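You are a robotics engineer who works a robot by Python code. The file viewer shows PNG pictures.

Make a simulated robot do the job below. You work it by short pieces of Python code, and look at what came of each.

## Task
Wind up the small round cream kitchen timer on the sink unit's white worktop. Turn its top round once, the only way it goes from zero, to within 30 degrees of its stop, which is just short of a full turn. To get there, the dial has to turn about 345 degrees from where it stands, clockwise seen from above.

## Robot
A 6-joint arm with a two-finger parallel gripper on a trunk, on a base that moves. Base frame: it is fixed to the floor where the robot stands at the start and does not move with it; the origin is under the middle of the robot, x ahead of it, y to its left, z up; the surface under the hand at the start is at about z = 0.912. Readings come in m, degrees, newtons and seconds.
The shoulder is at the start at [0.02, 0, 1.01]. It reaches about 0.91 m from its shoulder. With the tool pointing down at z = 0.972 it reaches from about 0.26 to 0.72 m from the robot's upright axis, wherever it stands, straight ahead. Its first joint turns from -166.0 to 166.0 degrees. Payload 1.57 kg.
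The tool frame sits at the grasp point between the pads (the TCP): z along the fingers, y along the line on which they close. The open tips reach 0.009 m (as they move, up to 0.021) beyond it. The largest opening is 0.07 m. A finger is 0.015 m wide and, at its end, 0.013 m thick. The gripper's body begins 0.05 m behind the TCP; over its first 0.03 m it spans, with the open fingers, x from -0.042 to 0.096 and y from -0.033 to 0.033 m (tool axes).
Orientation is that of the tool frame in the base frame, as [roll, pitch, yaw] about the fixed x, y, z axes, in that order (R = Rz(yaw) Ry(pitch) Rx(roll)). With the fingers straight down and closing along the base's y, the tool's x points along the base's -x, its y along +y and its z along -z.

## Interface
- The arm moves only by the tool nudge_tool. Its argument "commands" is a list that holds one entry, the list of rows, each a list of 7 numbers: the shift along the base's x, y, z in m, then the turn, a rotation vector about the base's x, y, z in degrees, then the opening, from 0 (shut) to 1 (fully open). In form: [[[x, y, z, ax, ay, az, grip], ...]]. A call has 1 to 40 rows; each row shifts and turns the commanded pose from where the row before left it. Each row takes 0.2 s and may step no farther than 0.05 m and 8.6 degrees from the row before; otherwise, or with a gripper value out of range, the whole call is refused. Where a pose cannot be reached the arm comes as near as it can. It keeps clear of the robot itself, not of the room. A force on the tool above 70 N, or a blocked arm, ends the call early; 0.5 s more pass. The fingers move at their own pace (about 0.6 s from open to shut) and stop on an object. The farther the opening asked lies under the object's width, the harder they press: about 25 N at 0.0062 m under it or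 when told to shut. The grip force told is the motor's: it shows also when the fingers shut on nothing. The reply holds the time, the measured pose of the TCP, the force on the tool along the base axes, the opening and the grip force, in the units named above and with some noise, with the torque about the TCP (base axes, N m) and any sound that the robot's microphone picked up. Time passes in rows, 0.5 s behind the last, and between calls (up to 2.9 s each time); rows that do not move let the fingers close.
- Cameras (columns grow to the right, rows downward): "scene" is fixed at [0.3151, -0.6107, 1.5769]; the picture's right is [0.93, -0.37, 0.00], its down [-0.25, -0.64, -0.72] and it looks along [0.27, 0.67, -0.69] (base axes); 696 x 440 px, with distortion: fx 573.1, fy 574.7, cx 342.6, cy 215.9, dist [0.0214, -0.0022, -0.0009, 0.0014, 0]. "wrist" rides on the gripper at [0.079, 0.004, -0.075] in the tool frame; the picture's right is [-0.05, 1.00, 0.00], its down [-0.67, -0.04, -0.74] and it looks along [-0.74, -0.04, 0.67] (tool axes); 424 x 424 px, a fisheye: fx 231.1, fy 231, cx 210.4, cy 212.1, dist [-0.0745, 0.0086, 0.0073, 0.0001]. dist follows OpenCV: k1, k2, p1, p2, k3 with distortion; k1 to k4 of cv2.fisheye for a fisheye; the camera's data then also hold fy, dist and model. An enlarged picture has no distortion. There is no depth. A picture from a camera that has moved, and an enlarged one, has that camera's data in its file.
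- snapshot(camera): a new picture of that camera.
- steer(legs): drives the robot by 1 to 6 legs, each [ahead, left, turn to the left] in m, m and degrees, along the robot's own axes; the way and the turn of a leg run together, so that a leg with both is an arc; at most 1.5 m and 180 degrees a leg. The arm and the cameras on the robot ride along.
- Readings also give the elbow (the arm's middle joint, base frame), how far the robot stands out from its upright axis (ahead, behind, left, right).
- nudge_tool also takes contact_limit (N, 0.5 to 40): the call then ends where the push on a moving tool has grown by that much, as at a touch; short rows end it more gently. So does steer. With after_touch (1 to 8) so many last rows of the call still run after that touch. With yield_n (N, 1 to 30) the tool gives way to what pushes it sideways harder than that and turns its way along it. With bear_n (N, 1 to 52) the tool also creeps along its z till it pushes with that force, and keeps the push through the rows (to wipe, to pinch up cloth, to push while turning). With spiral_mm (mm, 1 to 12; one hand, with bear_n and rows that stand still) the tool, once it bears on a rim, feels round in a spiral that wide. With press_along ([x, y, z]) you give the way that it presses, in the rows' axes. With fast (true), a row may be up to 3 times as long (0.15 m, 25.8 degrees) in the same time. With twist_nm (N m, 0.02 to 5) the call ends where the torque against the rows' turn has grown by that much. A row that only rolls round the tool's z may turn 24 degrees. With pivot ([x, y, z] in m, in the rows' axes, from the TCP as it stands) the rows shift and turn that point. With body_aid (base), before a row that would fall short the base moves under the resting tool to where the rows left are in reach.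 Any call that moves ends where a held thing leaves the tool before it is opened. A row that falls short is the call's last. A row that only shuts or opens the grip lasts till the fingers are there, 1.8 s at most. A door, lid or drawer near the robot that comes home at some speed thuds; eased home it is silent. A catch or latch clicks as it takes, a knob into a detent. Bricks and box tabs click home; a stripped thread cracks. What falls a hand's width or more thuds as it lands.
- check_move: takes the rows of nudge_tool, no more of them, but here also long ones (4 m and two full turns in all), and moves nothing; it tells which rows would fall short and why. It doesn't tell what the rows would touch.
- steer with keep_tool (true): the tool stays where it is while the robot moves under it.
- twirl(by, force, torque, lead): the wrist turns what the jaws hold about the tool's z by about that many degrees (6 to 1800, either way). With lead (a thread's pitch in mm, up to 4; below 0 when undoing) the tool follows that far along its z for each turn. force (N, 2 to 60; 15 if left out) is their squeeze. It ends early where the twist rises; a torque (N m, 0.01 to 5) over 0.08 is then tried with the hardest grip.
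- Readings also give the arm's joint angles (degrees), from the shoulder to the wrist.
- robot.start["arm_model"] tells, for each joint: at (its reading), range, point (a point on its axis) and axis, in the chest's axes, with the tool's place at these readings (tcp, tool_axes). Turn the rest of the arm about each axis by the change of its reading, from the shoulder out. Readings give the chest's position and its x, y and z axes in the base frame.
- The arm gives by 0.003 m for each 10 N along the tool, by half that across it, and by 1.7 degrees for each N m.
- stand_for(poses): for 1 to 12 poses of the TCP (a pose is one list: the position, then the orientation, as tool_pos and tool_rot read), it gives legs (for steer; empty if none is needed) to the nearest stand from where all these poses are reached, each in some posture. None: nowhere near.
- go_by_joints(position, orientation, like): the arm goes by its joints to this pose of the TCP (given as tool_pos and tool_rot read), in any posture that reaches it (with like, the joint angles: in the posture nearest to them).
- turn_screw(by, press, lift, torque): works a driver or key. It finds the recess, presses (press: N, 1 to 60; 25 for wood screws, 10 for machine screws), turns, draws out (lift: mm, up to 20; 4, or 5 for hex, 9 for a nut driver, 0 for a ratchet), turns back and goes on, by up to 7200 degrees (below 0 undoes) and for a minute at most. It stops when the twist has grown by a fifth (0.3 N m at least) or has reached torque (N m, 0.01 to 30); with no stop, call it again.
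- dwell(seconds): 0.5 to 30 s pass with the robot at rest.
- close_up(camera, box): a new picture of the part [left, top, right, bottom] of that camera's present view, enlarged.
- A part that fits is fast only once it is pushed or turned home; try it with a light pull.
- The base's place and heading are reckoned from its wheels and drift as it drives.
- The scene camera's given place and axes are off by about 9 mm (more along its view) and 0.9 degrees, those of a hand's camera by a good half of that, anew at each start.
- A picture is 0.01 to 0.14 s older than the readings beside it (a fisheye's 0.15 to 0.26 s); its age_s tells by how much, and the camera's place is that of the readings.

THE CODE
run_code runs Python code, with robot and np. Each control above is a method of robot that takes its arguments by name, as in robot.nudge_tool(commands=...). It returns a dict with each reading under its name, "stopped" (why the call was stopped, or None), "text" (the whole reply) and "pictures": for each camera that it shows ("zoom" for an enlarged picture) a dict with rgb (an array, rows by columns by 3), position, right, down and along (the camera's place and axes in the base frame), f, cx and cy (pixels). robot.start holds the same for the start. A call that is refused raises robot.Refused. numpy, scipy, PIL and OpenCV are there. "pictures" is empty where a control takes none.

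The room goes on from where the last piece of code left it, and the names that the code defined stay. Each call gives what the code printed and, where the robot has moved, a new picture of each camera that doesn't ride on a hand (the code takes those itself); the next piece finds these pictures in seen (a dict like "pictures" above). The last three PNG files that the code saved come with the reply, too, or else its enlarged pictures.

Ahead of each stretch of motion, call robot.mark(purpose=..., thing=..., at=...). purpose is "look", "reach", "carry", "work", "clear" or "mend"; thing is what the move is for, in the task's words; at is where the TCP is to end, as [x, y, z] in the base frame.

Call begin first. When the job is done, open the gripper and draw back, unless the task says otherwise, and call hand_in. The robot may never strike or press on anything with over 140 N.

Request:
begin()

```text
The code runs in /workdir/runs/start0.
clock: 0.0
tool_pos: [0.3913, -0.3572, 1.1056]
tool_rot: [-180.0, 0.0, -180.0]
contact_force: [-0.9, -0.6, 0.0]
ft_torque: [-0.02, 0.01, -0.01]
grip_width: 0.0696
gripper_force: 0.1
joint angles: [44.0, 19.4, 0.0, 83.2, 0.0, 77.4, -44.0]
elbow: [0.1307, -0.1081, 1.3387]
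robot x, y, heading: [-0.0006, 0.0029, 0.1]
stands out: [0.446, 0.325, 0.292, 0.412]
chest position: [-0.0, -0.0006, 1.0085]
chest axes: [[1.0, 0.0, -0.001], [0.0, 1.0, 0.0006], [0.001, -0.0006, 1.0]]
at 0 s; pictures: scene
```

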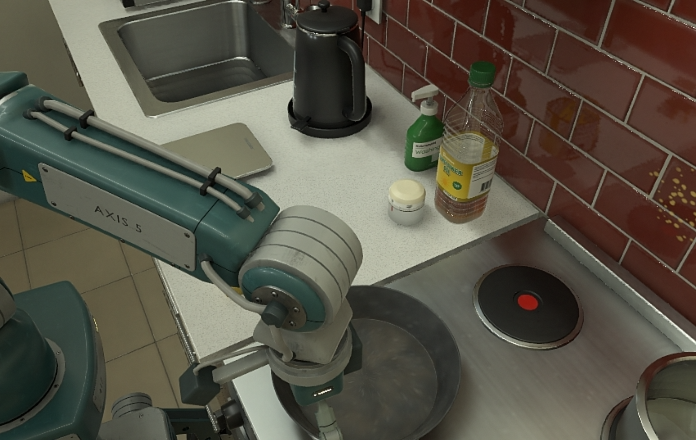

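```python
import json
from PIL import Image
s=robot.start
for k,v in s.items():
    if k!='pictures': print(k, v)
for k,p in s['pictures'].items():
    print(k,{a:b for a,b in p.items() if a!='rgb'})
r=robot.close_up(camera='scene',box=[366,165,446,240])
z0=r['pictures']['zoom']
print({a:b for a,b in z0.items() if a!='rgb'}, z0['rgb'].shape)
Image.fromarray(z0['rgb']).save('z0.png')
r=robot.snapshot(camera='wrist')
w0=r['pictures']['wrist']
print({a:b for a,b in w0.items() if a!='rgb'})
Image.fromarray(w0['rgb']).resize((848,848),Image.LANCZOS).save('w0.png')
r=robot.close_up(camera='scene',box=[290,40,550,270])
z1=r['pictures']['zoom']
Image.fromarray(z1['rgb']).save('z1.png')
```

```text
stopped None
text clock: 0.0
tool_pos: [0.3913, -0.3572, 1.1056]
tool_rot: [-180.0, 0.0, -180.0]
contact_force: [-0.9, -0.6, 0.0]
ft_torque: [-0.02, 0.01, -0.01]
grip_width: 0.0696
gripper_force: 0.1
joint angles: [44.0, 19.4, 0.0, 83.2, 0.0, 77.4, -44.0]
elbow: [0.1307, -0.1081, 1.3387]
robot x, y, heading: [-0.0006, 0.0029, 0.1]
stands out: [0.446, 0.325, 0.292, 0.412]
chest position: [-0.0, -0.0006, 1.0085]
chest axes: [[1.0, 0.0, -0.001], [0.0, 1.0, 0.0006], [0.001, -0.0006, 1.0]]
clock 0.0
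tool_pos [0.3913, -0.3572, 1.1056]
tool_rot [-180.0, 0.0, -180.0]
contact_force [-0.9, -0.6, 0.0]
ft_torque [-0.02, 0.01, -0.01]
grip_width 0.0696
gripper_force 0.1
joint angles [44.0, 19.4, 0.0, 83.2, 0.0, 77.4, -44.0]
elbow [0.1307, -0.1081, 1.3387]
robot x, y, heading [-0.0006, 0.0029, 0.1]
stands out [0.446, 0.325, 0.292, 0.412]
chest position [-0.0, -0.0006, 1.0085]
chest axes [[1.0, 0.0, -0.001], [0.0, 1.0, 0.0006], [0.001, -0.0006, 1.0]]
arm_model {'at': [43.99, 19.36, 0.0, 83.21, -0.02, 77.39, -43.99], 'range': [[-164.0, 164.0], [-84.0, 118.0], [0.0, 0.0], [2.0, 147.0], [-164.0, 164.0], [-115.0, 115.0], [-172.0, 172.0]], 'point': [[0.0192, 0.0005, -0.1664], [0.019, 0.0006, 0.0011], [0.0449, -0.0244, 0.1037], [0.1309, -0.1076, 0.3304], [0.2173, -0.1909, 0.3427], [0.3882, -0.3559, 0.2899], [0.3883, -0.356, 0.2199]], 'axis': [[0.001, -0.0006, -1.0], [0.6946, 0.7194, 0.0003], [0.0, 0.0, 0.0], [0.6946, 0.7194, 0.0003], [0.7024, -0.678, -0.2167], [0.6945, 0.7195, -0.0001], [0.0011, -0.0012, -1.0]], 'slides': [False, False, False, False, False, False, False], 'tcp': [0.3884, -0.3561, 0.0988], 'tool_axes': [[-1.0, 0.0, -0.0011], [0.0, 1.0, -0.0012], [0.0011, -0.0012, -1.0]]}
scene {'position': array([ 0.3151, -0.6107,  1.5769]), 'right': array([ 0.9304, -0.3665,  0.    ]), 'down': array([-0.2528, -0.6418, -0.724 ]), 'along': array([ 0.2654,  0.6736, -0.6898]), 'f': 573.1, 'cx': 342.6, 'cy': 215.9, 'fy': 574.7, 'dist': array([ 0.0214, -0.0022, -0.0009,  0.0014,  0.    ]), 'model': 'radial', 'age_s': 0.122}
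wrist {'position': array([ 0.3123, -0.3528,  1.1819]), 'right': array([ 0.0522,  0.9987, -0.    ]), 'down': array([ 0.6676, -0.0348,  0.7437]), 'along': array([ 0.7427, -0.0389, -0.6686]), 'f': 231.1, 'cx': 210.4, 'cy': 212.1, 'fy': 231.0, 'dist': array([-0.0745,  0.0086,  0.0073,  0.0001]), 'model': 'fisheye', 'age_s': 0.226}
{'position': array([ 0.3151, -0.6107,  1.5769]), 'right': array([ 0.9304, -0.3665,  0.    ]), 'down': array([-0.2528, -0.6418, -0.724 ]), 'along': array([ 0.2654,  0.6736, -0.6898]), 'f': 3376.6, 'cx': -25.2, 'cy': 298.7, 'age_s': 0.122} (441, 696, 3)
{'position': array([ 0.3123, -0.3528,  1.1819]), 'right': array([ 0.0522,  0.9987, -0.    ]), 'down': array([ 0.6676, -0.0348,  0.7437]), 'along': array([ 0.7427, -0.0389, -0.6686]), 'f': 231.1, 'cx': 210.4, 'cy': 212.1, 'fy': 231.0, 'dist': array([-0.0745,  0.0086,  0.0073,  0.0001]), 'model': 'fisheye', 'age_s': 0.226}
at 0 s; pictures: z0.png, w0.png, z1.png
```

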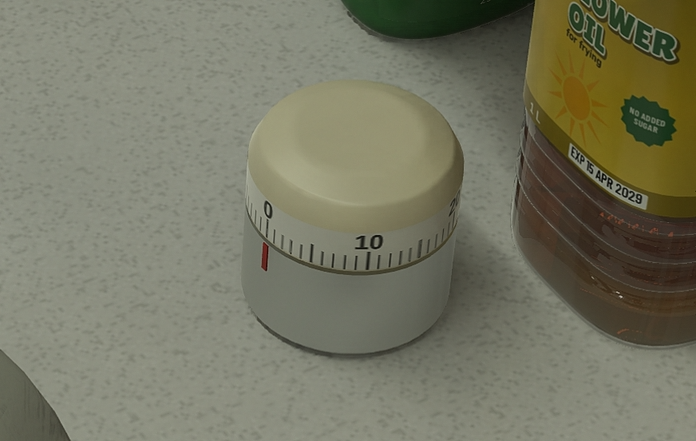

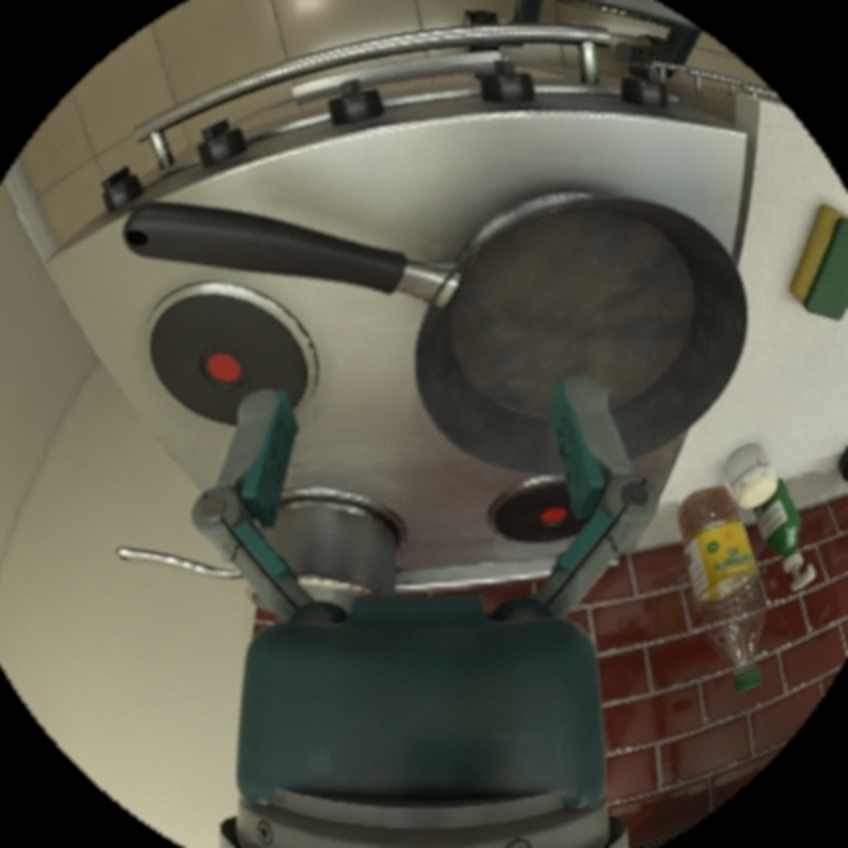

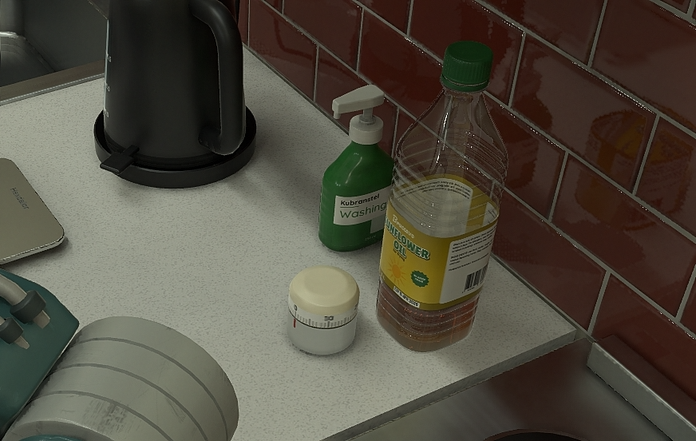

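```python
import cv2
from scipy.spatial.transform import Rotation as Rot
def ray(p,u,v):
    fy=p.get('fy',p['f'])
    K=np.array([[p['f'],0,p['cx']],[0,fy,p['cy']],[0,0,1]],float)
    pt=np.array([[[u,v]]],float)
    m=p.get('model')
    if m=='fisheye': q=cv2.fisheye.undistortPoints(pt,K,np.array(p['dist'],float))[0,0]
    elif m is not None: q=cv2.undistortPoints(pt,K,np.array(p['dist'],float))[0,0]
    else: q=[(u-p['cx'])/p['f'],(v-p['cy'])/fy]
    d=q[0]*np.array(p['right'])+q[1]*np.array(p['down'])+np.array(p['along'])
    return np.array(p['position']),d/np.linalg.norm(d)
def proj(p,P):
    P=np.atleast_2d(P)-np.array(p['position'])
    c=np.stack([P@np.array(p['right']),P@np.array(p['down']),P@np.array(p['along'])],1)
    fy=p.get('fy',p['f'])
    K=np.array([[p['f'],0,p['cx']],[0,fy,p['cy']],[0,0,1]],float)
    m=p.get('model')
    if m=='fisheye':
        rr=np.hypot(c[:,0],c[:,1]); th=np.arctan2(rr,c[:,2]); k=p['dist']
        td=th*(1+k[0]*th**2+k[1]*th**4+k[2]*th**6+k[3]*th**8)
        return np.stack([p['cx']+p['f']*td*c[:,0]/rr,p['cy']+fy*td*c[:,1]/rr],1)
    if m is not None: return cv2.projectPoints(c,np.zeros(3),np.zeros(3),K,np.array(p['dist'],float))[0][:,0]
    return np.stack([p['cx']+p['f']*c[:,0]/c[:,2],p['cy']+fy*c[:,1]/c[:,2]],1)
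def onz(p,u,v,z):
    o,d=ray(p,u,v); return o+d*(z-o[2])/d[2]
def tri(rs):
    A=np.zeros((3,3));b=np.zeros(3)
    for o,d in rs:
        M=np.eye(3)-np.outer(d,d);A+=M;b+=M@o
    X=np.linalg.solve(A,b)
    return X,[np.linalg.norm(np.cross(X-o,d)) for o,d in rs]
r=robot.close_up(camera='wrist',box=[330,200,424,360])
wz=r['pictures']['zoom']; print({a:b for a,b in wz.items() if a!='rgb'}, wz['rgb'].shape)
Image.fromarray(wz['rgb']).resize((wz['rgb'].shape[1]*2,wz['rgb'].shape[0]*2),Image.LANCZOS).save('wz.png')
print('timer top',tri([ray(z0,357,128),ray(w0,757/2,489/2)]))
print('oil cap top',tri([ray(z1,468,52),ray(w0,748/2,686/2)]))
print('soap pump',tri([ray(z1,371,92),ray(w0,805/2,582/2)]))
for z in (0.90,0.912):
    print(z,onz(z0,345,354,z),onz(z0,243,285,z),onz(z0,449,290,z))
print({a:b for a,b in z1.items() if a!='rgb'})
```

```text
{'position': array([ 0.3123, -0.3528,  1.1819]), 'right': array([ 0.0522,  0.9987, -0.    ]), 'down': array([ 0.6676, -0.0348,  0.7437]), 'along': array([ 0.7427, -0.0389, -0.6686]), 'f': 190.2, 'cx': 15.9, 'cy': 15.9, 'age_s': 0.226} (424, 424, 3)
timer top (array([0.66844955, 0.00103648, 0.97515164]), [np.float64(0.0003851045758559629), np.float64(0.00038510457585581685)])
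oil cap top (array([ 0.75337874, -0.02192315,  1.18099233]), [np.float64(0.0011302248694585104), np.float64(0.001130224869458604)])
soap pump (array([0.75364373, 0.11027539, 1.07761007]), [np.float64(0.0038658130198870686), np.float64(0.0038658130198869116)])
0.9 [ 0.66554851 -0.00977159  0.9       ] [0.65049024 0.0270076  0.9       ] [0.7054507  0.00307785 0.9       ]
0.912 [ 0.6593358  -0.02042478  0.912     ] [0.64454448 0.0157024  0.912     ] [ 0.69853061 -0.00780313  0.912     ]
{'position': array([ 0.3151, -0.6107,  1.5769]), 'right': array([ 0.9304, -0.3665,  0.    ]), 'down': array([-0.2528, -0.6418, -0.724 ]), 'along': array([ 0.2654,  0.6736, -0.6898]), 'f': 1103.1, 'cx': 199.8, 'cy': 336.6, 'age_s': 0.122}
at 0 s; pictures: wz.png
```

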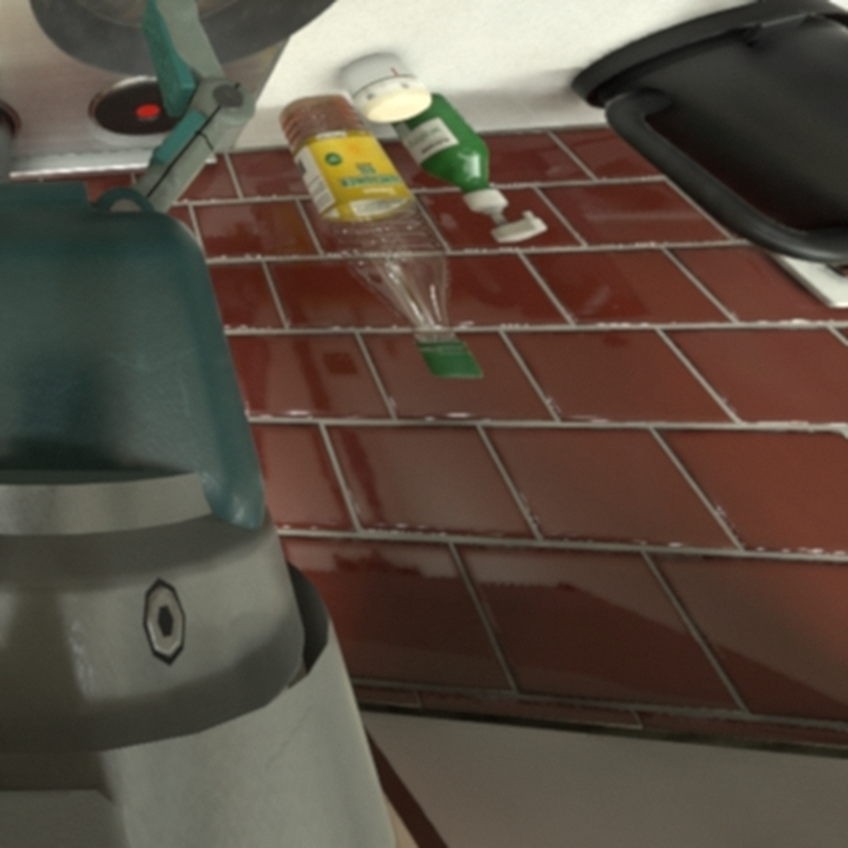

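```python
r=robot.close_up(camera='scene',box=[165,195,405,440]); zh=r['pictures']['zoom']
def save(p,name,k=2):
    a=p['rgb'] if isinstance(p,dict) else p
    Image.fromarray(a).resize((int(a.shape[1]*k),int(a.shape[0]*k)),Image.LANCZOS).save(name)
save(zh,'zh.png')
r=robot.close_up(camera='scene',box=[380,120,520,235]); zb=r['pictures']['zoom']
save(zb,'zb.png')
tp=np.array(s['tool_pos']);R0=Rot.from_euler('xyz',s['tool_rot'],degrees=True).as_matrix()
def toolpt(p,u,v,x,tp=tp,R=R0):
    o,d=ray(p,u,v);o=R.T@(o-tp);d=R.T@d
    return o+d*(x-o[0])/d[0]
for n,(u,v) in dict(kL=(215,505),kLo=(192,510),kR=(635,495),kRo=(655,495),tipLo=(240,400),tipLi=(285,392),tipRi=(558,382),tipRo=(605,388),baseL=(300,615),baseR=(540,612)).items():
    print(n,[toolpt(w0,u/2,v/2,x).round(4) for x in (0.0075,0.012)])
```

```text
kL [array([ 0.0075, -0.041 , -0.032 ]), array([ 0.012 , -0.0382, -0.0347])]
kLo [array([ 0.0075, -0.0464, -0.0334]), array([ 0.012 , -0.0432, -0.0361])]
kR [array([ 0.0075,  0.0424, -0.0324]), array([ 0.012 ,  0.04  , -0.0352])]
kRo [array([ 0.0075,  0.047 , -0.0329]), array([ 0.012 ,  0.0443, -0.0356])]
tipLo [array([ 0.0075, -0.0432, -0.002 ]), array([ 0.012 , -0.0402, -0.0067])]
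tipLi [array([ 0.0075, -0.0316, -0.0002]), array([ 0.012 , -0.0293, -0.005 ])]
tipRi [array([ 0.0075,  0.0325, -0.0003]), array([ 0.012 ,  0.0307, -0.0051])]
tipRo [array([ 0.0075,  0.0439, -0.0026]), array([ 0.012 ,  0.0414, -0.0072])]
baseL [array([ 0.0075, -0.0195, -0.0537]), array([ 0.012 , -0.018 , -0.0551])]
baseR [array([ 0.0075,  0.02  , -0.0537]), array([ 0.012 ,  0.019 , -0.0552])]
at 0 s; pictures: zh.png, zb.png
```

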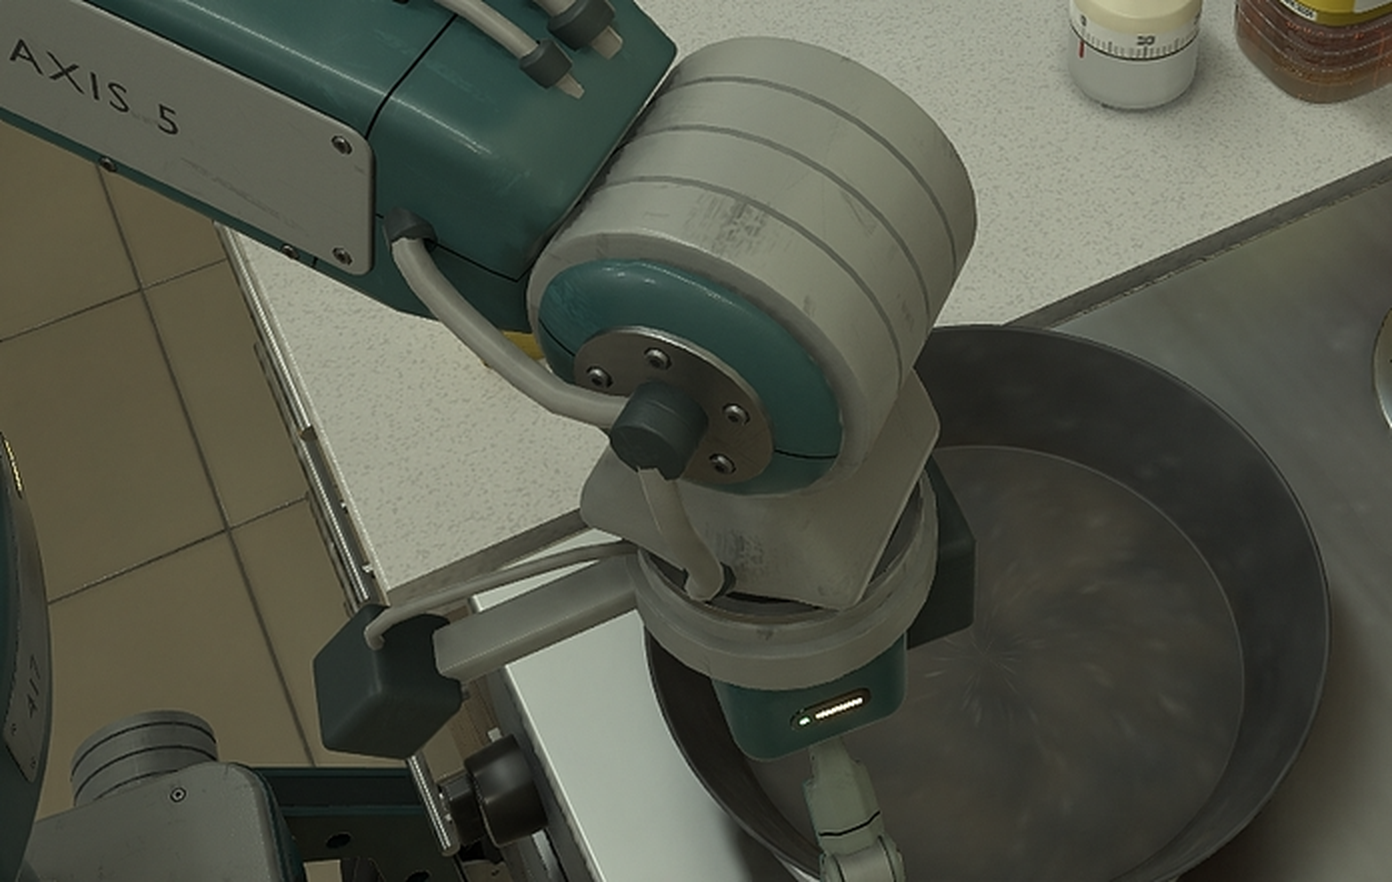

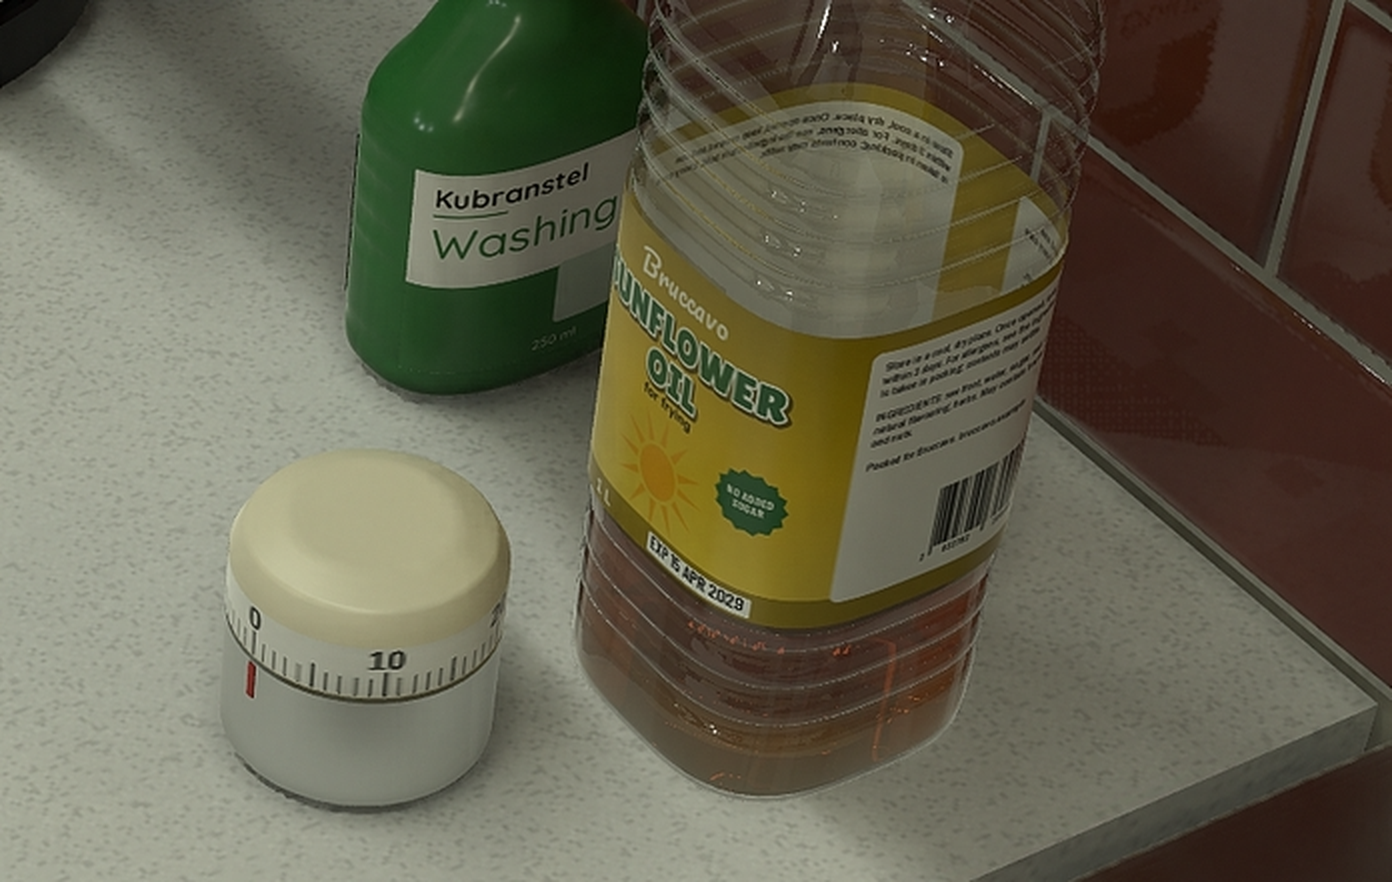

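```python
from scipy.optimize import least_squares
from PIL import ImageDraw
bottom=[(243,290),(250,311),(275,334),(305,348),(345,353),(385,349),(420,333),(443,308)]
seam=[(246,212),(258,234),(280,254),(310,267),(345,273),(380,272),(415,263),(443,245),(456,226)]
topf=[(294,125),(305,100),(355,84),(405,100),(421,130),(405,158),(357,172),(310,156)]
def fit(pts,z):
    P=np.array([onz(z0,u,v,z)[:2] for u,v in pts])
    f=least_squares(lambda a:np.hypot(*(P-a[:2]).T)-a[2],[*P.mean(0),0.03]);return f.x.round(4),np.abs(f.fun).max().round(4)
for z in (0.90,0.906,0.912,0.918): print('bottom',z,fit(bottom,z))
for z in (0.935,0.94,0.945,0.95): print('seam',z,fit(seam,z))
for z in (0.965,0.97,0.975,0.98): print('top',z,fit(topf,z))
# bottle outline at the label's lower edge and the bottom
bb=[(577,655),(600,700),(650,745),(700,780),(760,797),(820,790),(900,760),(950,725),(965,695)]
print([onz(zb,u/2,v/2,0.914)[:2].round(3).tolist() for u,v in bb])
lab=[(590,490),(620,545),(660,580),(720,615),(790,630),(850,622),(920,597),(975,570),(995,545)]
for z in (0.95,0.955,0.96): print(z,[onz(zb,u/2,v/2,z)[:2].round(3).tolist() for u,v in lab])
sb=[(348,335),(375,378),(430,396),(500,385),(590,355)]
print([onz(zb,u/2,v/2,0.912)[:2].round(3).tolist() for u,v in sb])
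# hand features on the plane y_tool = const
def ony(p,u,v,y):
    o,d=ray(p,u,v);X=o+d*(y-o[1])/d[1];return (R0.T@(X-tp)).round(4)
for n,(u,v) in dict(box_top_far=(935,450),box_top=(975,540),box_bot=(973,622),camL=(315,660),camB=(325,748),ring=(938,520),wr=(975,200)).items():
    print(n,[ony(zh,u/2,v/2,tp[1]+dy) for dy in (-0.015,0,0.015)])
```

```text
bottom 0.9 (array([0.678 , 0.0175, 0.03  ]), np.float64(0.0006))
bottom 0.906 (array([0.6748, 0.0119, 0.0297]), np.float64(0.0005))
bottom 0.912 (array([0.6716, 0.0064, 0.0294]), np.float64(0.0005))
bottom 0.918 (array([0.6684, 0.0008, 0.0292]), np.float64(0.0005))
seam 0.935 (array([0.6763, 0.0148, 0.0307]), np.float64(0.0004))
seam 0.94 (array([0.6735, 0.0099, 0.0305]), np.float64(0.0004))
seam 0.945 (array([0.6707, 0.005 , 0.0302]), np.float64(0.0004))
seam 0.95 (array([6.679e-01, 1.000e-04, 3.000e-02]), np.float64(0.0004))
top 0.965 (array([0.6745, 0.0121, 0.0182]), np.float64(0.0007))
top 0.97 (array([0.6716, 0.007 , 0.018 ]), np.float64(0.0007))
top 0.975 (array([0.6687, 0.002 , 0.0179]), np.float64(0.0007))
top 0.98 (array([ 0.6657, -0.0031,  0.0177]), np.float64(0.0007))
[[0.725, 0.003], [0.723, -0.012], [0.726, -0.029], [0.731, -0.042], [0.74, -0.051], [0.754, -0.054], [0.774, -0.053], [0.79, -0.047], [0.799, -0.04]]
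0.95 [[0.731, 0.016], [0.728, -0.003], [0.731, -0.016], [0.737, -0.03], [0.749, -0.04], [0.762, -0.042], [0.78, -0.041], [0.795, -0.038], [0.804, -0.032]]
0.955 [[0.728, 0.011], [0.725, -0.007], [0.727, -0.021], [0.734, -0.035], [0.745, -0.044], [0.758, -0.047], [0.776, -0.045], [0.791, -0.042], [0.8, -0.037]]
0.96 [[0.724, 0.006], [0.722, -0.012], [0.724, -0.025], [0.73, -0.04], [0.742, -0.049], [0.755, -0.051], [0.772, -0.05], [0.788, -0.047], [0.796, -0.042]]
[[0.729, 0.127], [0.728, 0.109], [0.737, 0.098], [0.755, 0.096], [0.78, 0.098]]
box_top_far [array([-0.0248, -0.015 , -0.1165]), array([-0.0312, -0.    , -0.0942]), array([-0.0375,  0.015 , -0.0719])]
box_top [array([-0.0349, -0.015 , -0.078 ]), array([-0.0419, -0.    , -0.0533]), array([-0.0489,  0.015 , -0.0285])]
box_bot [array([-0.0352, -0.015 , -0.0441]), array([-0.0423, -0.    , -0.0172]), array([-0.0493,  0.015 ,  0.0097])]
camL [array([ 0.1044, -0.015 , -0.1137]), array([ 0.1062,  0.    , -0.0912]), array([ 0.1079,  0.015 , -0.0688])]
camB [array([ 0.1085, -0.015 , -0.0825]), array([ 0.1105,  0.    , -0.058 ]), array([ 0.1125,  0.015 , -0.0336])]
ring [array([-0.0258, -0.015 , -0.0906]), array([-0.0322, -0.    , -0.0667]), array([-0.0387,  0.015 , -0.0427])]
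wr [array([-0.032 , -0.015 , -0.1902]), array([-0.0388, -0.    , -0.1725]), array([-0.0456,  0.015 , -0.1548])]
at 0 s; pictures: none, as the robot has not moved
```

```python
def ease(n):
    t=np.linspace(0,1,n+1);return np.diff(t*t*(3-2*t))
def show(r):
    print({k:r[k] for k in ('clock','tool_pos','tool_rot','contact_force','ft_torque','grip_width','gripper_force','joint angles','stopped') if k in r})
goal=np.array([0.658,0.000,1.010])
d=goal-np.array(s['tool_pos'])
n=15;e=ease(n)
t=np.linspace(0,1,n+1);zz=np.diff((t*t*(3-2*t))**2)
rows=[[d[0]*a,d[1]*a,d[2]*b,0,0,52*a,1] for a,b in zip(e,zz)]
print(max(np.linalg.norm(x[:3]) for x in rows))
c=robot.check_move(commands=[rows+[[0.012,0.004,-0.055,0,0,0,1],[0,0,0,0,0,-115,1]]]);print(c['text'])
```

```text
0.045524132551928345
every row is in reach
at 0 s; pictures: scene
```

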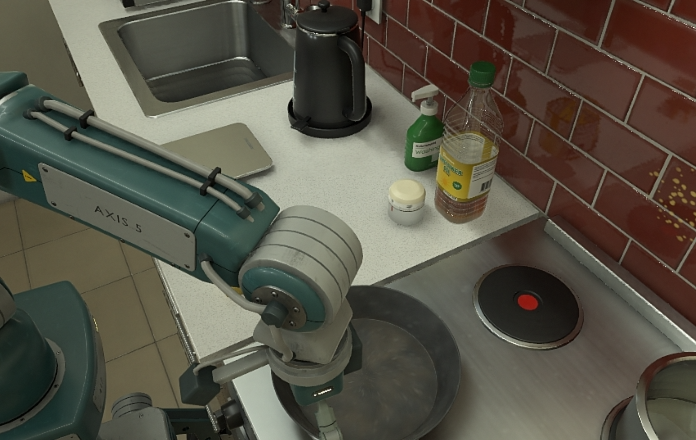

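```python
robot.mark(purpose='reach',thing='kitchen timer',at=[0.670,0.004,0.960])
r1=robot.nudge_tool(commands=[rows]);show(r1)
r=robot.snapshot(camera='wrist');w1=r['pictures']['wrist'];show(r);s1=r
print({a:b for a,b in w1.items() if a!='rgb'})
save(w1,'w1.png')
r=robot.close_up(camera='wrist',box=[110,130,310,330]);wz1=r['pictures']['zoom'];save(wz1,'wz1.png')
print({a:b for a,b in wz1.items() if a!='rgb'})
r=robot.close_up(camera='scene',box=[310,40,530,240]);z2=r['pictures']['zoom'];save(z2,'z2.png')
```

```text
{'clock': 4.3, 'tool_pos': [0.6568, 0.0001, 1.0123], 'tool_rot': [-179.8, -0.1, -128.1], 'contact_force': [-0.2, -0.3, -0.8], 'ft_torque': [0.0, 0.0, 0.01], 'grip_width': 0.0696, 'gripper_force': 0.0, 'joint angles': [0.1, 43.5, 0.0, 59.2, -0.1, 77.0, -52.0], 'stopped': None}
{'stopped': None}
{'position': array([ 0.6049, -0.0598,  1.0884]), 'right': array([-0.7538,  0.6572, -0.0036]), 'down': array([0.4369, 0.5053, 0.7441]), 'along': array([ 0.4909,  0.5592, -0.668 ]), 'f': 231.1, 'cx': 210.4, 'cy': 212.1, 'fy': 231.0, 'dist': array([-0.0745,  0.0086,  0.0073,  0.0001]), 'model': 'fisheye', 'age_s': 0.232}
{'position': array([ 0.6049, -0.0598,  1.0884]), 'right': array([-0.7538,  0.6572, -0.0036]), 'down': array([0.4369, 0.5053, 0.7441]), 'along': array([ 0.4909,  0.5592, -0.668 ]), 'f': 395.7, 'cx': 212.9, 'cy': 167.9, 'age_s': 0.232}
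at 4 s; pictures: scene, w1.png, wz1.png, z2.png
```

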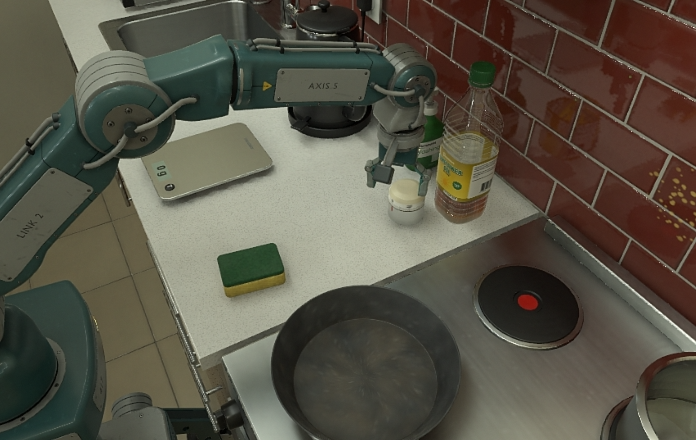

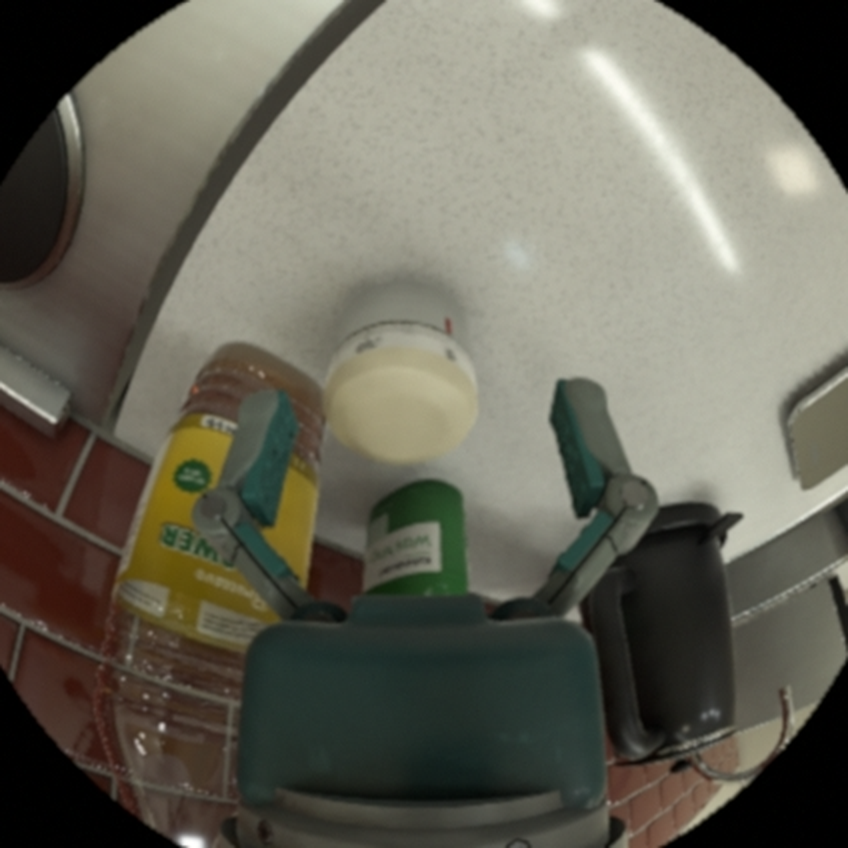

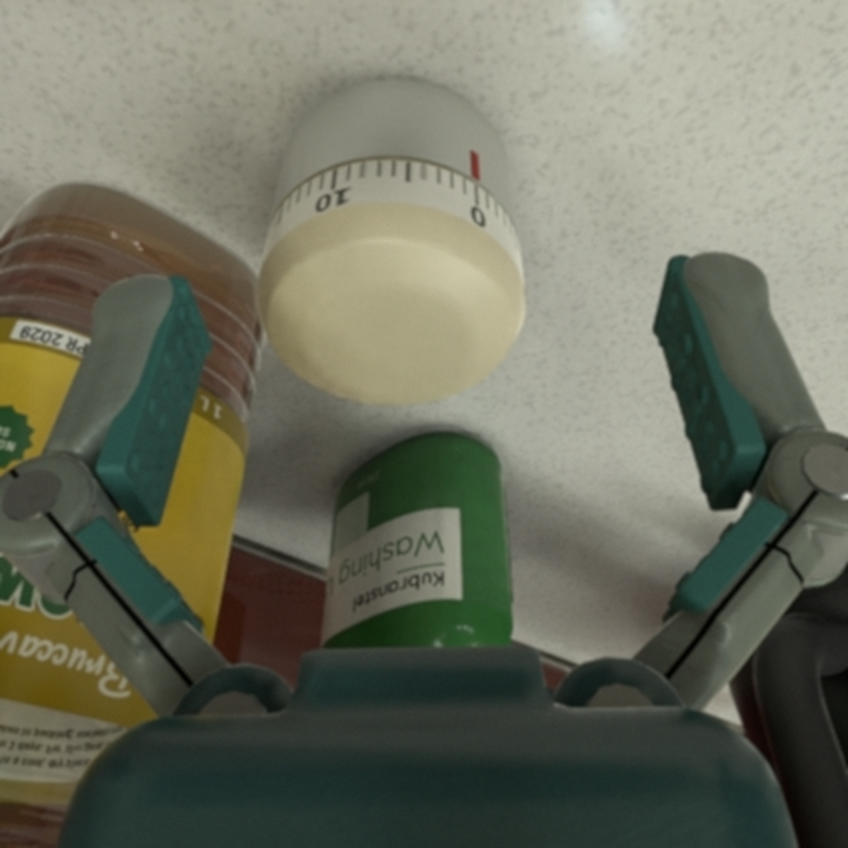

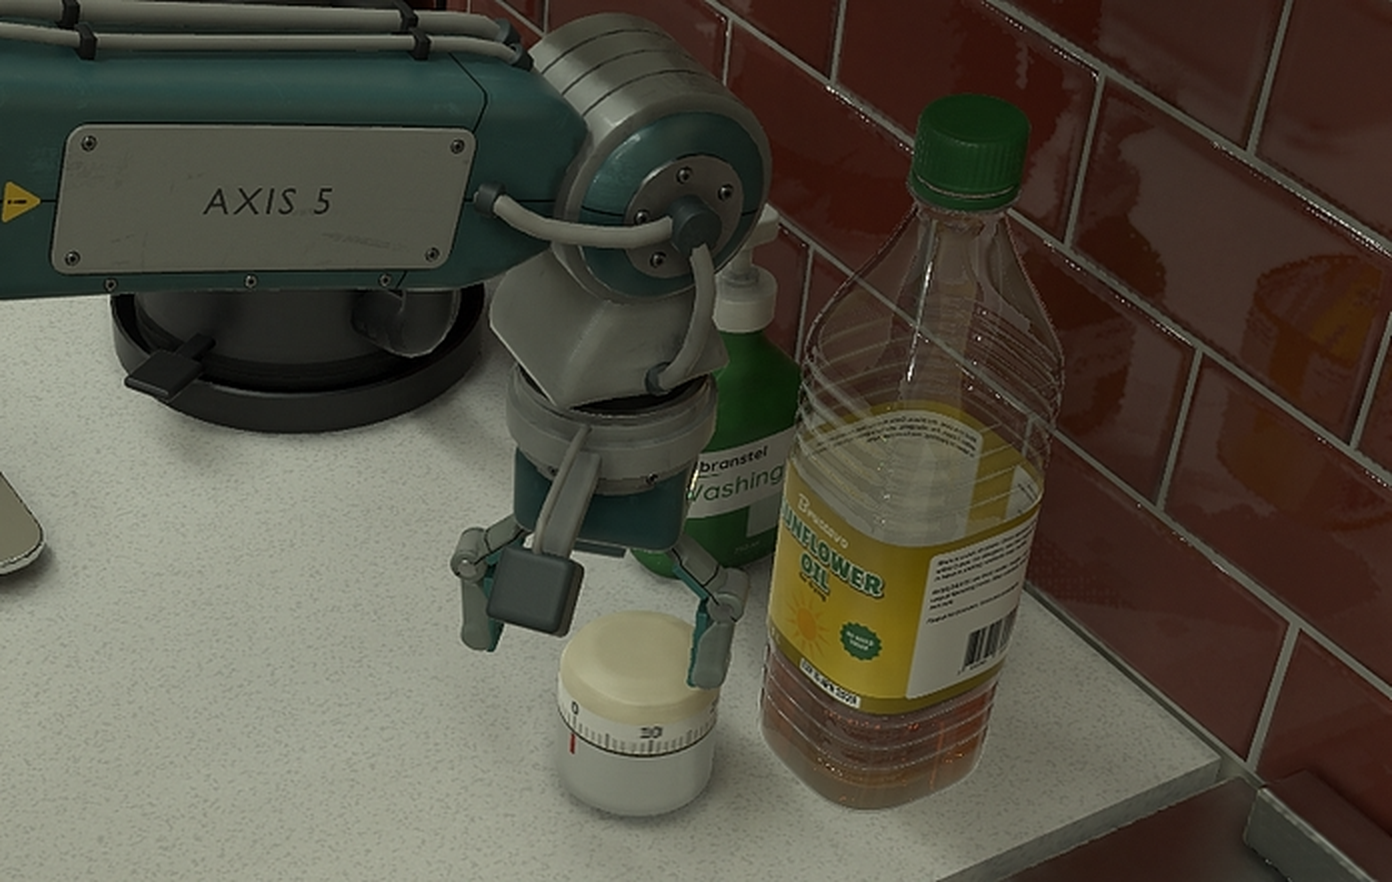

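```python
r=robot.close_up(camera='wrist',box=[100,185,180,275]);fl=r['pictures']['zoom'];save(fl,'fl.png')
r=robot.close_up(camera='wrist',box=[250,180,330,270]);fr=r['pictures']['zoom'];save(fr,'fr.png')
r=robot.close_up(camera='wrist',box=[148,135,252,239]);wt=r['pictures']['zoom'];save(wt,'wt.png')
for p in (fl,fr,wt): print({a:b for a,b in p.items() if a!='rgb'})
print(r['text'])
```

```text
{'position': array([ 0.6049, -0.0598,  1.0884]), 'right': array([-0.7538,  0.6572, -0.0036]), 'down': array([0.4369, 0.5053, 0.7441]), 'along': array([ 0.4909,  0.5592, -0.668 ]), 'f': 957.9, 'cx': 537.9, 'cy': 124.8, 'age_s': 0.232}
{'position': array([ 0.6049, -0.0598,  1.0884]), 'right': array([-0.7538,  0.6572, -0.0036]), 'down': array([0.4369, 0.5053, 0.7441]), 'along': array([ 0.4909,  0.5592, -0.668 ]), 'f': 944.0, 'cx': -154.6, 'cy': 148.8, 'age_s': 0.232}
{'position': array([ 0.6049, -0.0598,  1.0884]), 'right': array([-0.7538,  0.6572, -0.0036]), 'down': array([0.4369, 0.5053, 0.7441]), 'along': array([ 0.4909,  0.5592, -0.668 ]), 'f': 876.6, 'cx': 256.2, 'cy': 317.3, 'age_s': 0.232}
3.79 times; it has an f, cx and cy of its own
at 4 s; pictures: fl.png, fr.png, wt.png
```

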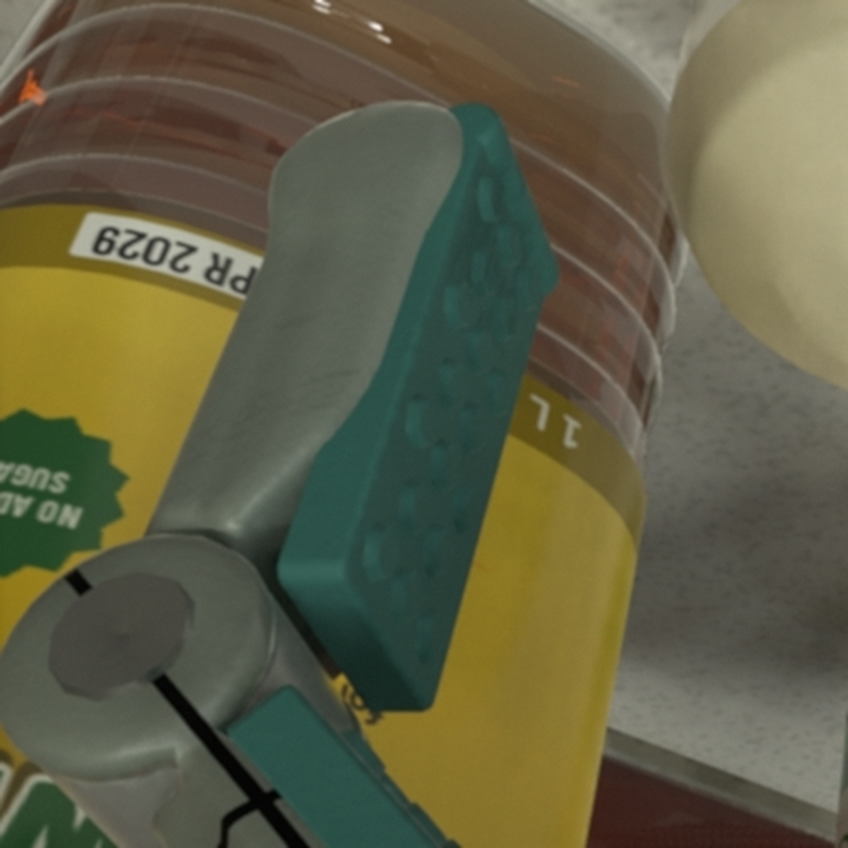

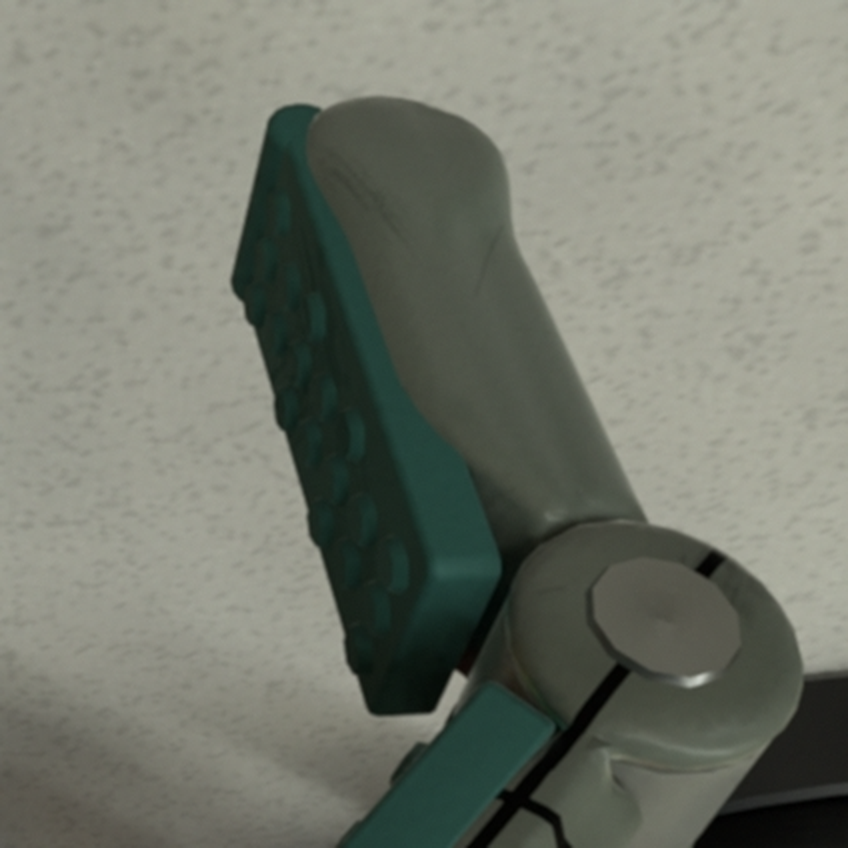

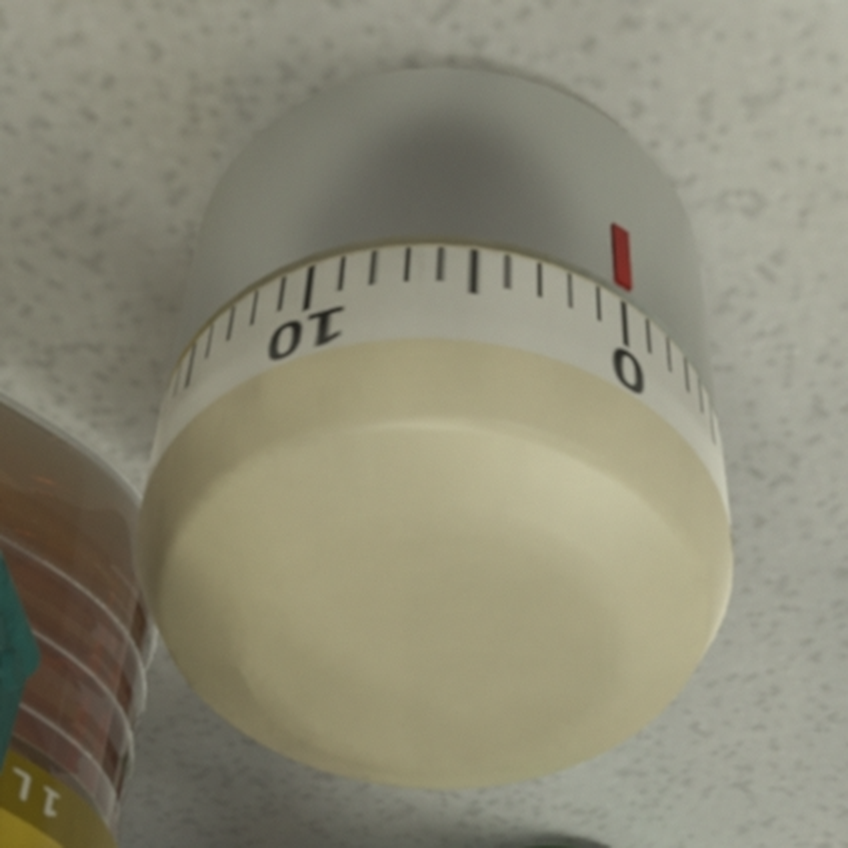

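```python
tp1=np.array(r1['tool_pos']);R1=Rot.from_euler('xyz',r1['tool_rot'],degrees=True).as_matrix()
# camera axes in the tool frame (from the start picture)
Ct=R0.T@np.stack([w0['right'],w0['down'],w0['along']],1); ct=R0.T@(w0['position']-tp)
print(ct, R1.T@(w1['position']-tp1))
def cdir(p,u,v,k=2):
    u=(u+.5)/k-.5;v=(v+.5)/k-.5
    d=np.array([(u-p['cx'])/p['f'],(v-p['cy'])/p['f'],1]);return d/np.linalg.norm(d)
obs=[(fl,492,103,1,-1,0),(fl,561,275,-1,-1,0),(fl,343,578,1,-1,1),(fl,432,712,-1,-1,1),
     (fr,273,105,1,1,0),(fr,229,283,-1,1,0),(fr,433,574,1,1,1),(fr,370,717,-1,1,1)]
def res(a,prior=True):
    c=np.array([0.079,0.004,-0.075])+a[:3];C=Rot.from_rotvec(a[3:6]).as_matrix()@Ct
    out=[]
    for p,u,v,sx,sy,top in obs:
        X=np.array([sx*a[8],sy*a[9],a[7] if top else a[6]])
        d=C@cdir(p,u,v);out+=list(np.cross(X-c,d)/0.0002)
    for p,u,v,sy in ((fl,121,634,-1),(fr,665,618,1)):
        X=np.array([a[10],sy*a[11],a[12]]);d=C@cdir(p,u,v);out+=list(np.cross(X-c,d)/0.0002)
    out+=list(a[:3]/0.003)+list(a[3:6]/np.radians(0.35))+[(a[6]-0.009)/0.0007,(a[8]-0.0075)/0.0005,(a[9]-0.0350)/0.0004,(a[10]-0.009)/0.003]
    return np.array(out)
f=least_squares(res,[0,0,0,0,0,0,0.009,-0.025,0.0075,0.0348,0.009,0.043,-0.03],x_scale=0.001)
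a=f.x;print(a[:3].round(4),np.degrees(a[3:6]).round(2),a[6:].round(4),f.cost)
print(np.sqrt(np.diag(np.linalg.inv(f.jac.T@f.jac))).round(4))
cw=np.array([0.079,0.004,-0.075])+a[:3];Cw=Rot.from_rotvec(a[3:6]).as_matrix()@Ct
# tick bottoms (minute, u, v)
ticks=[(-3,686,360),(-2,668,340),(-1,647,320),(0,624,302),(1,598,287),(2,570,274),(3,540,263),(4,508,255),(5,474,250),(6,441,247),(7,409,248),(8,376,251),(9,344,257),(10,313,266),(11,284,277),(12,258,291),(13,234,307),(14,213,326),(15,194,346)]
def fit_ticks(p,ticks,R,cw=cw,Cw=Cw,a0=40):
    def g(b):
        out=[]
        for m,u,v in ticks:
            an=np.radians(b[3]-6*m)
            X=np.array([b[0]+R*np.cos(an),b[1]+R*np.sin(an),b[2]])
            out+=list(np.cross(X-cw,Cw@cdir(p,u,v))*1000)
        return out
    h=least_squares(g,[0,0,0.06,a0],x_scale=[.001,.001,.001,1]);return h.x,np.abs(h.fun).max()
for R in (0.029,0.0295,0.030,0.0305,0.031):
    b,e_=fit_ticks(wt,ticks,R);print(R,b.round(4),round(e_,3),(tp1+R1@b[:3]).round(4))
# scene camera check against the fingers
for n,X in dict(tipR=[0.0075,-0.041,0.009],tipL=[0.0075,0.041,0.009],kR=[a[10],-a[11],a[12]],kL=[a[10],a[11],a[12]]).items():
    print(n,(proj(z2,tp1+R1@np.array(X))*2).round())
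r=robot.close_up(camera='scene',box=[355,150,445,230]);z3=r['pictures']['zoom'];save(z3,'z3.png')
for n,X in dict(tipR=[0.0075,-0.041,0.009],tipL=[0.0075,0.041,0.009],kR=[a[10],-a[11],a[12]],kL=[a[10],a[11],a[12]]).items():
    print(n,(proj(z3,tp1+R1@np.array(X))*2).round())
print(z3['f'])
```

```text
[ 0.079   0.0044 -0.0763] [ 0.07929427  0.0036163  -0.07597481]
[ 0.0038 -0.0001  0.0007] [-0.18  0.74  0.04] [ 0.009  -0.0235  0.0073  0.0346  0.0084  0.044  -0.0273] 33.15478025480592
[0.0009 0.0005 0.0012 0.0028 0.005  0.0038 0.0007 0.0008 0.0001 0.0004
 0.0023 0.0014 0.0016]
0.029 [-3.86000e-02 -9.70000e-03  5.94000e-02  4.12507e+01] 0.103 [0.6884 0.0243 0.9528]
0.0295 [-4.07000e-02 -1.00000e-02  6.17000e-02  4.12507e+01] 0.105 [0.6898 0.0258 0.9505]
0.03 [-4.28000e-02 -1.02000e-02  6.40000e-02  4.12507e+01] 0.107 [0.6913 0.0272 0.9482]
0.0305 [-4.49000e-02 -1.04000e-02  6.63000e-02  4.12507e+01] 0.109 [0.6928 0.0287 0.9459]
0.031 [-4.70000e-02 -1.07000e-02  6.86000e-02  4.12507e+01] 0.111 [0.6943 0.0302 0.9436]
tipR [[731. 630.]]
tipL [[503. 588.]]
kR [[750. 551.]]
kL [[498. 506.]]
tipR [[1003.  366.]]
tipL [[432. 261.]]
kR [[1050.  169.]]
kL [[419.  57.]]
3169.2
at 4 s; pictures: z3.png
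```

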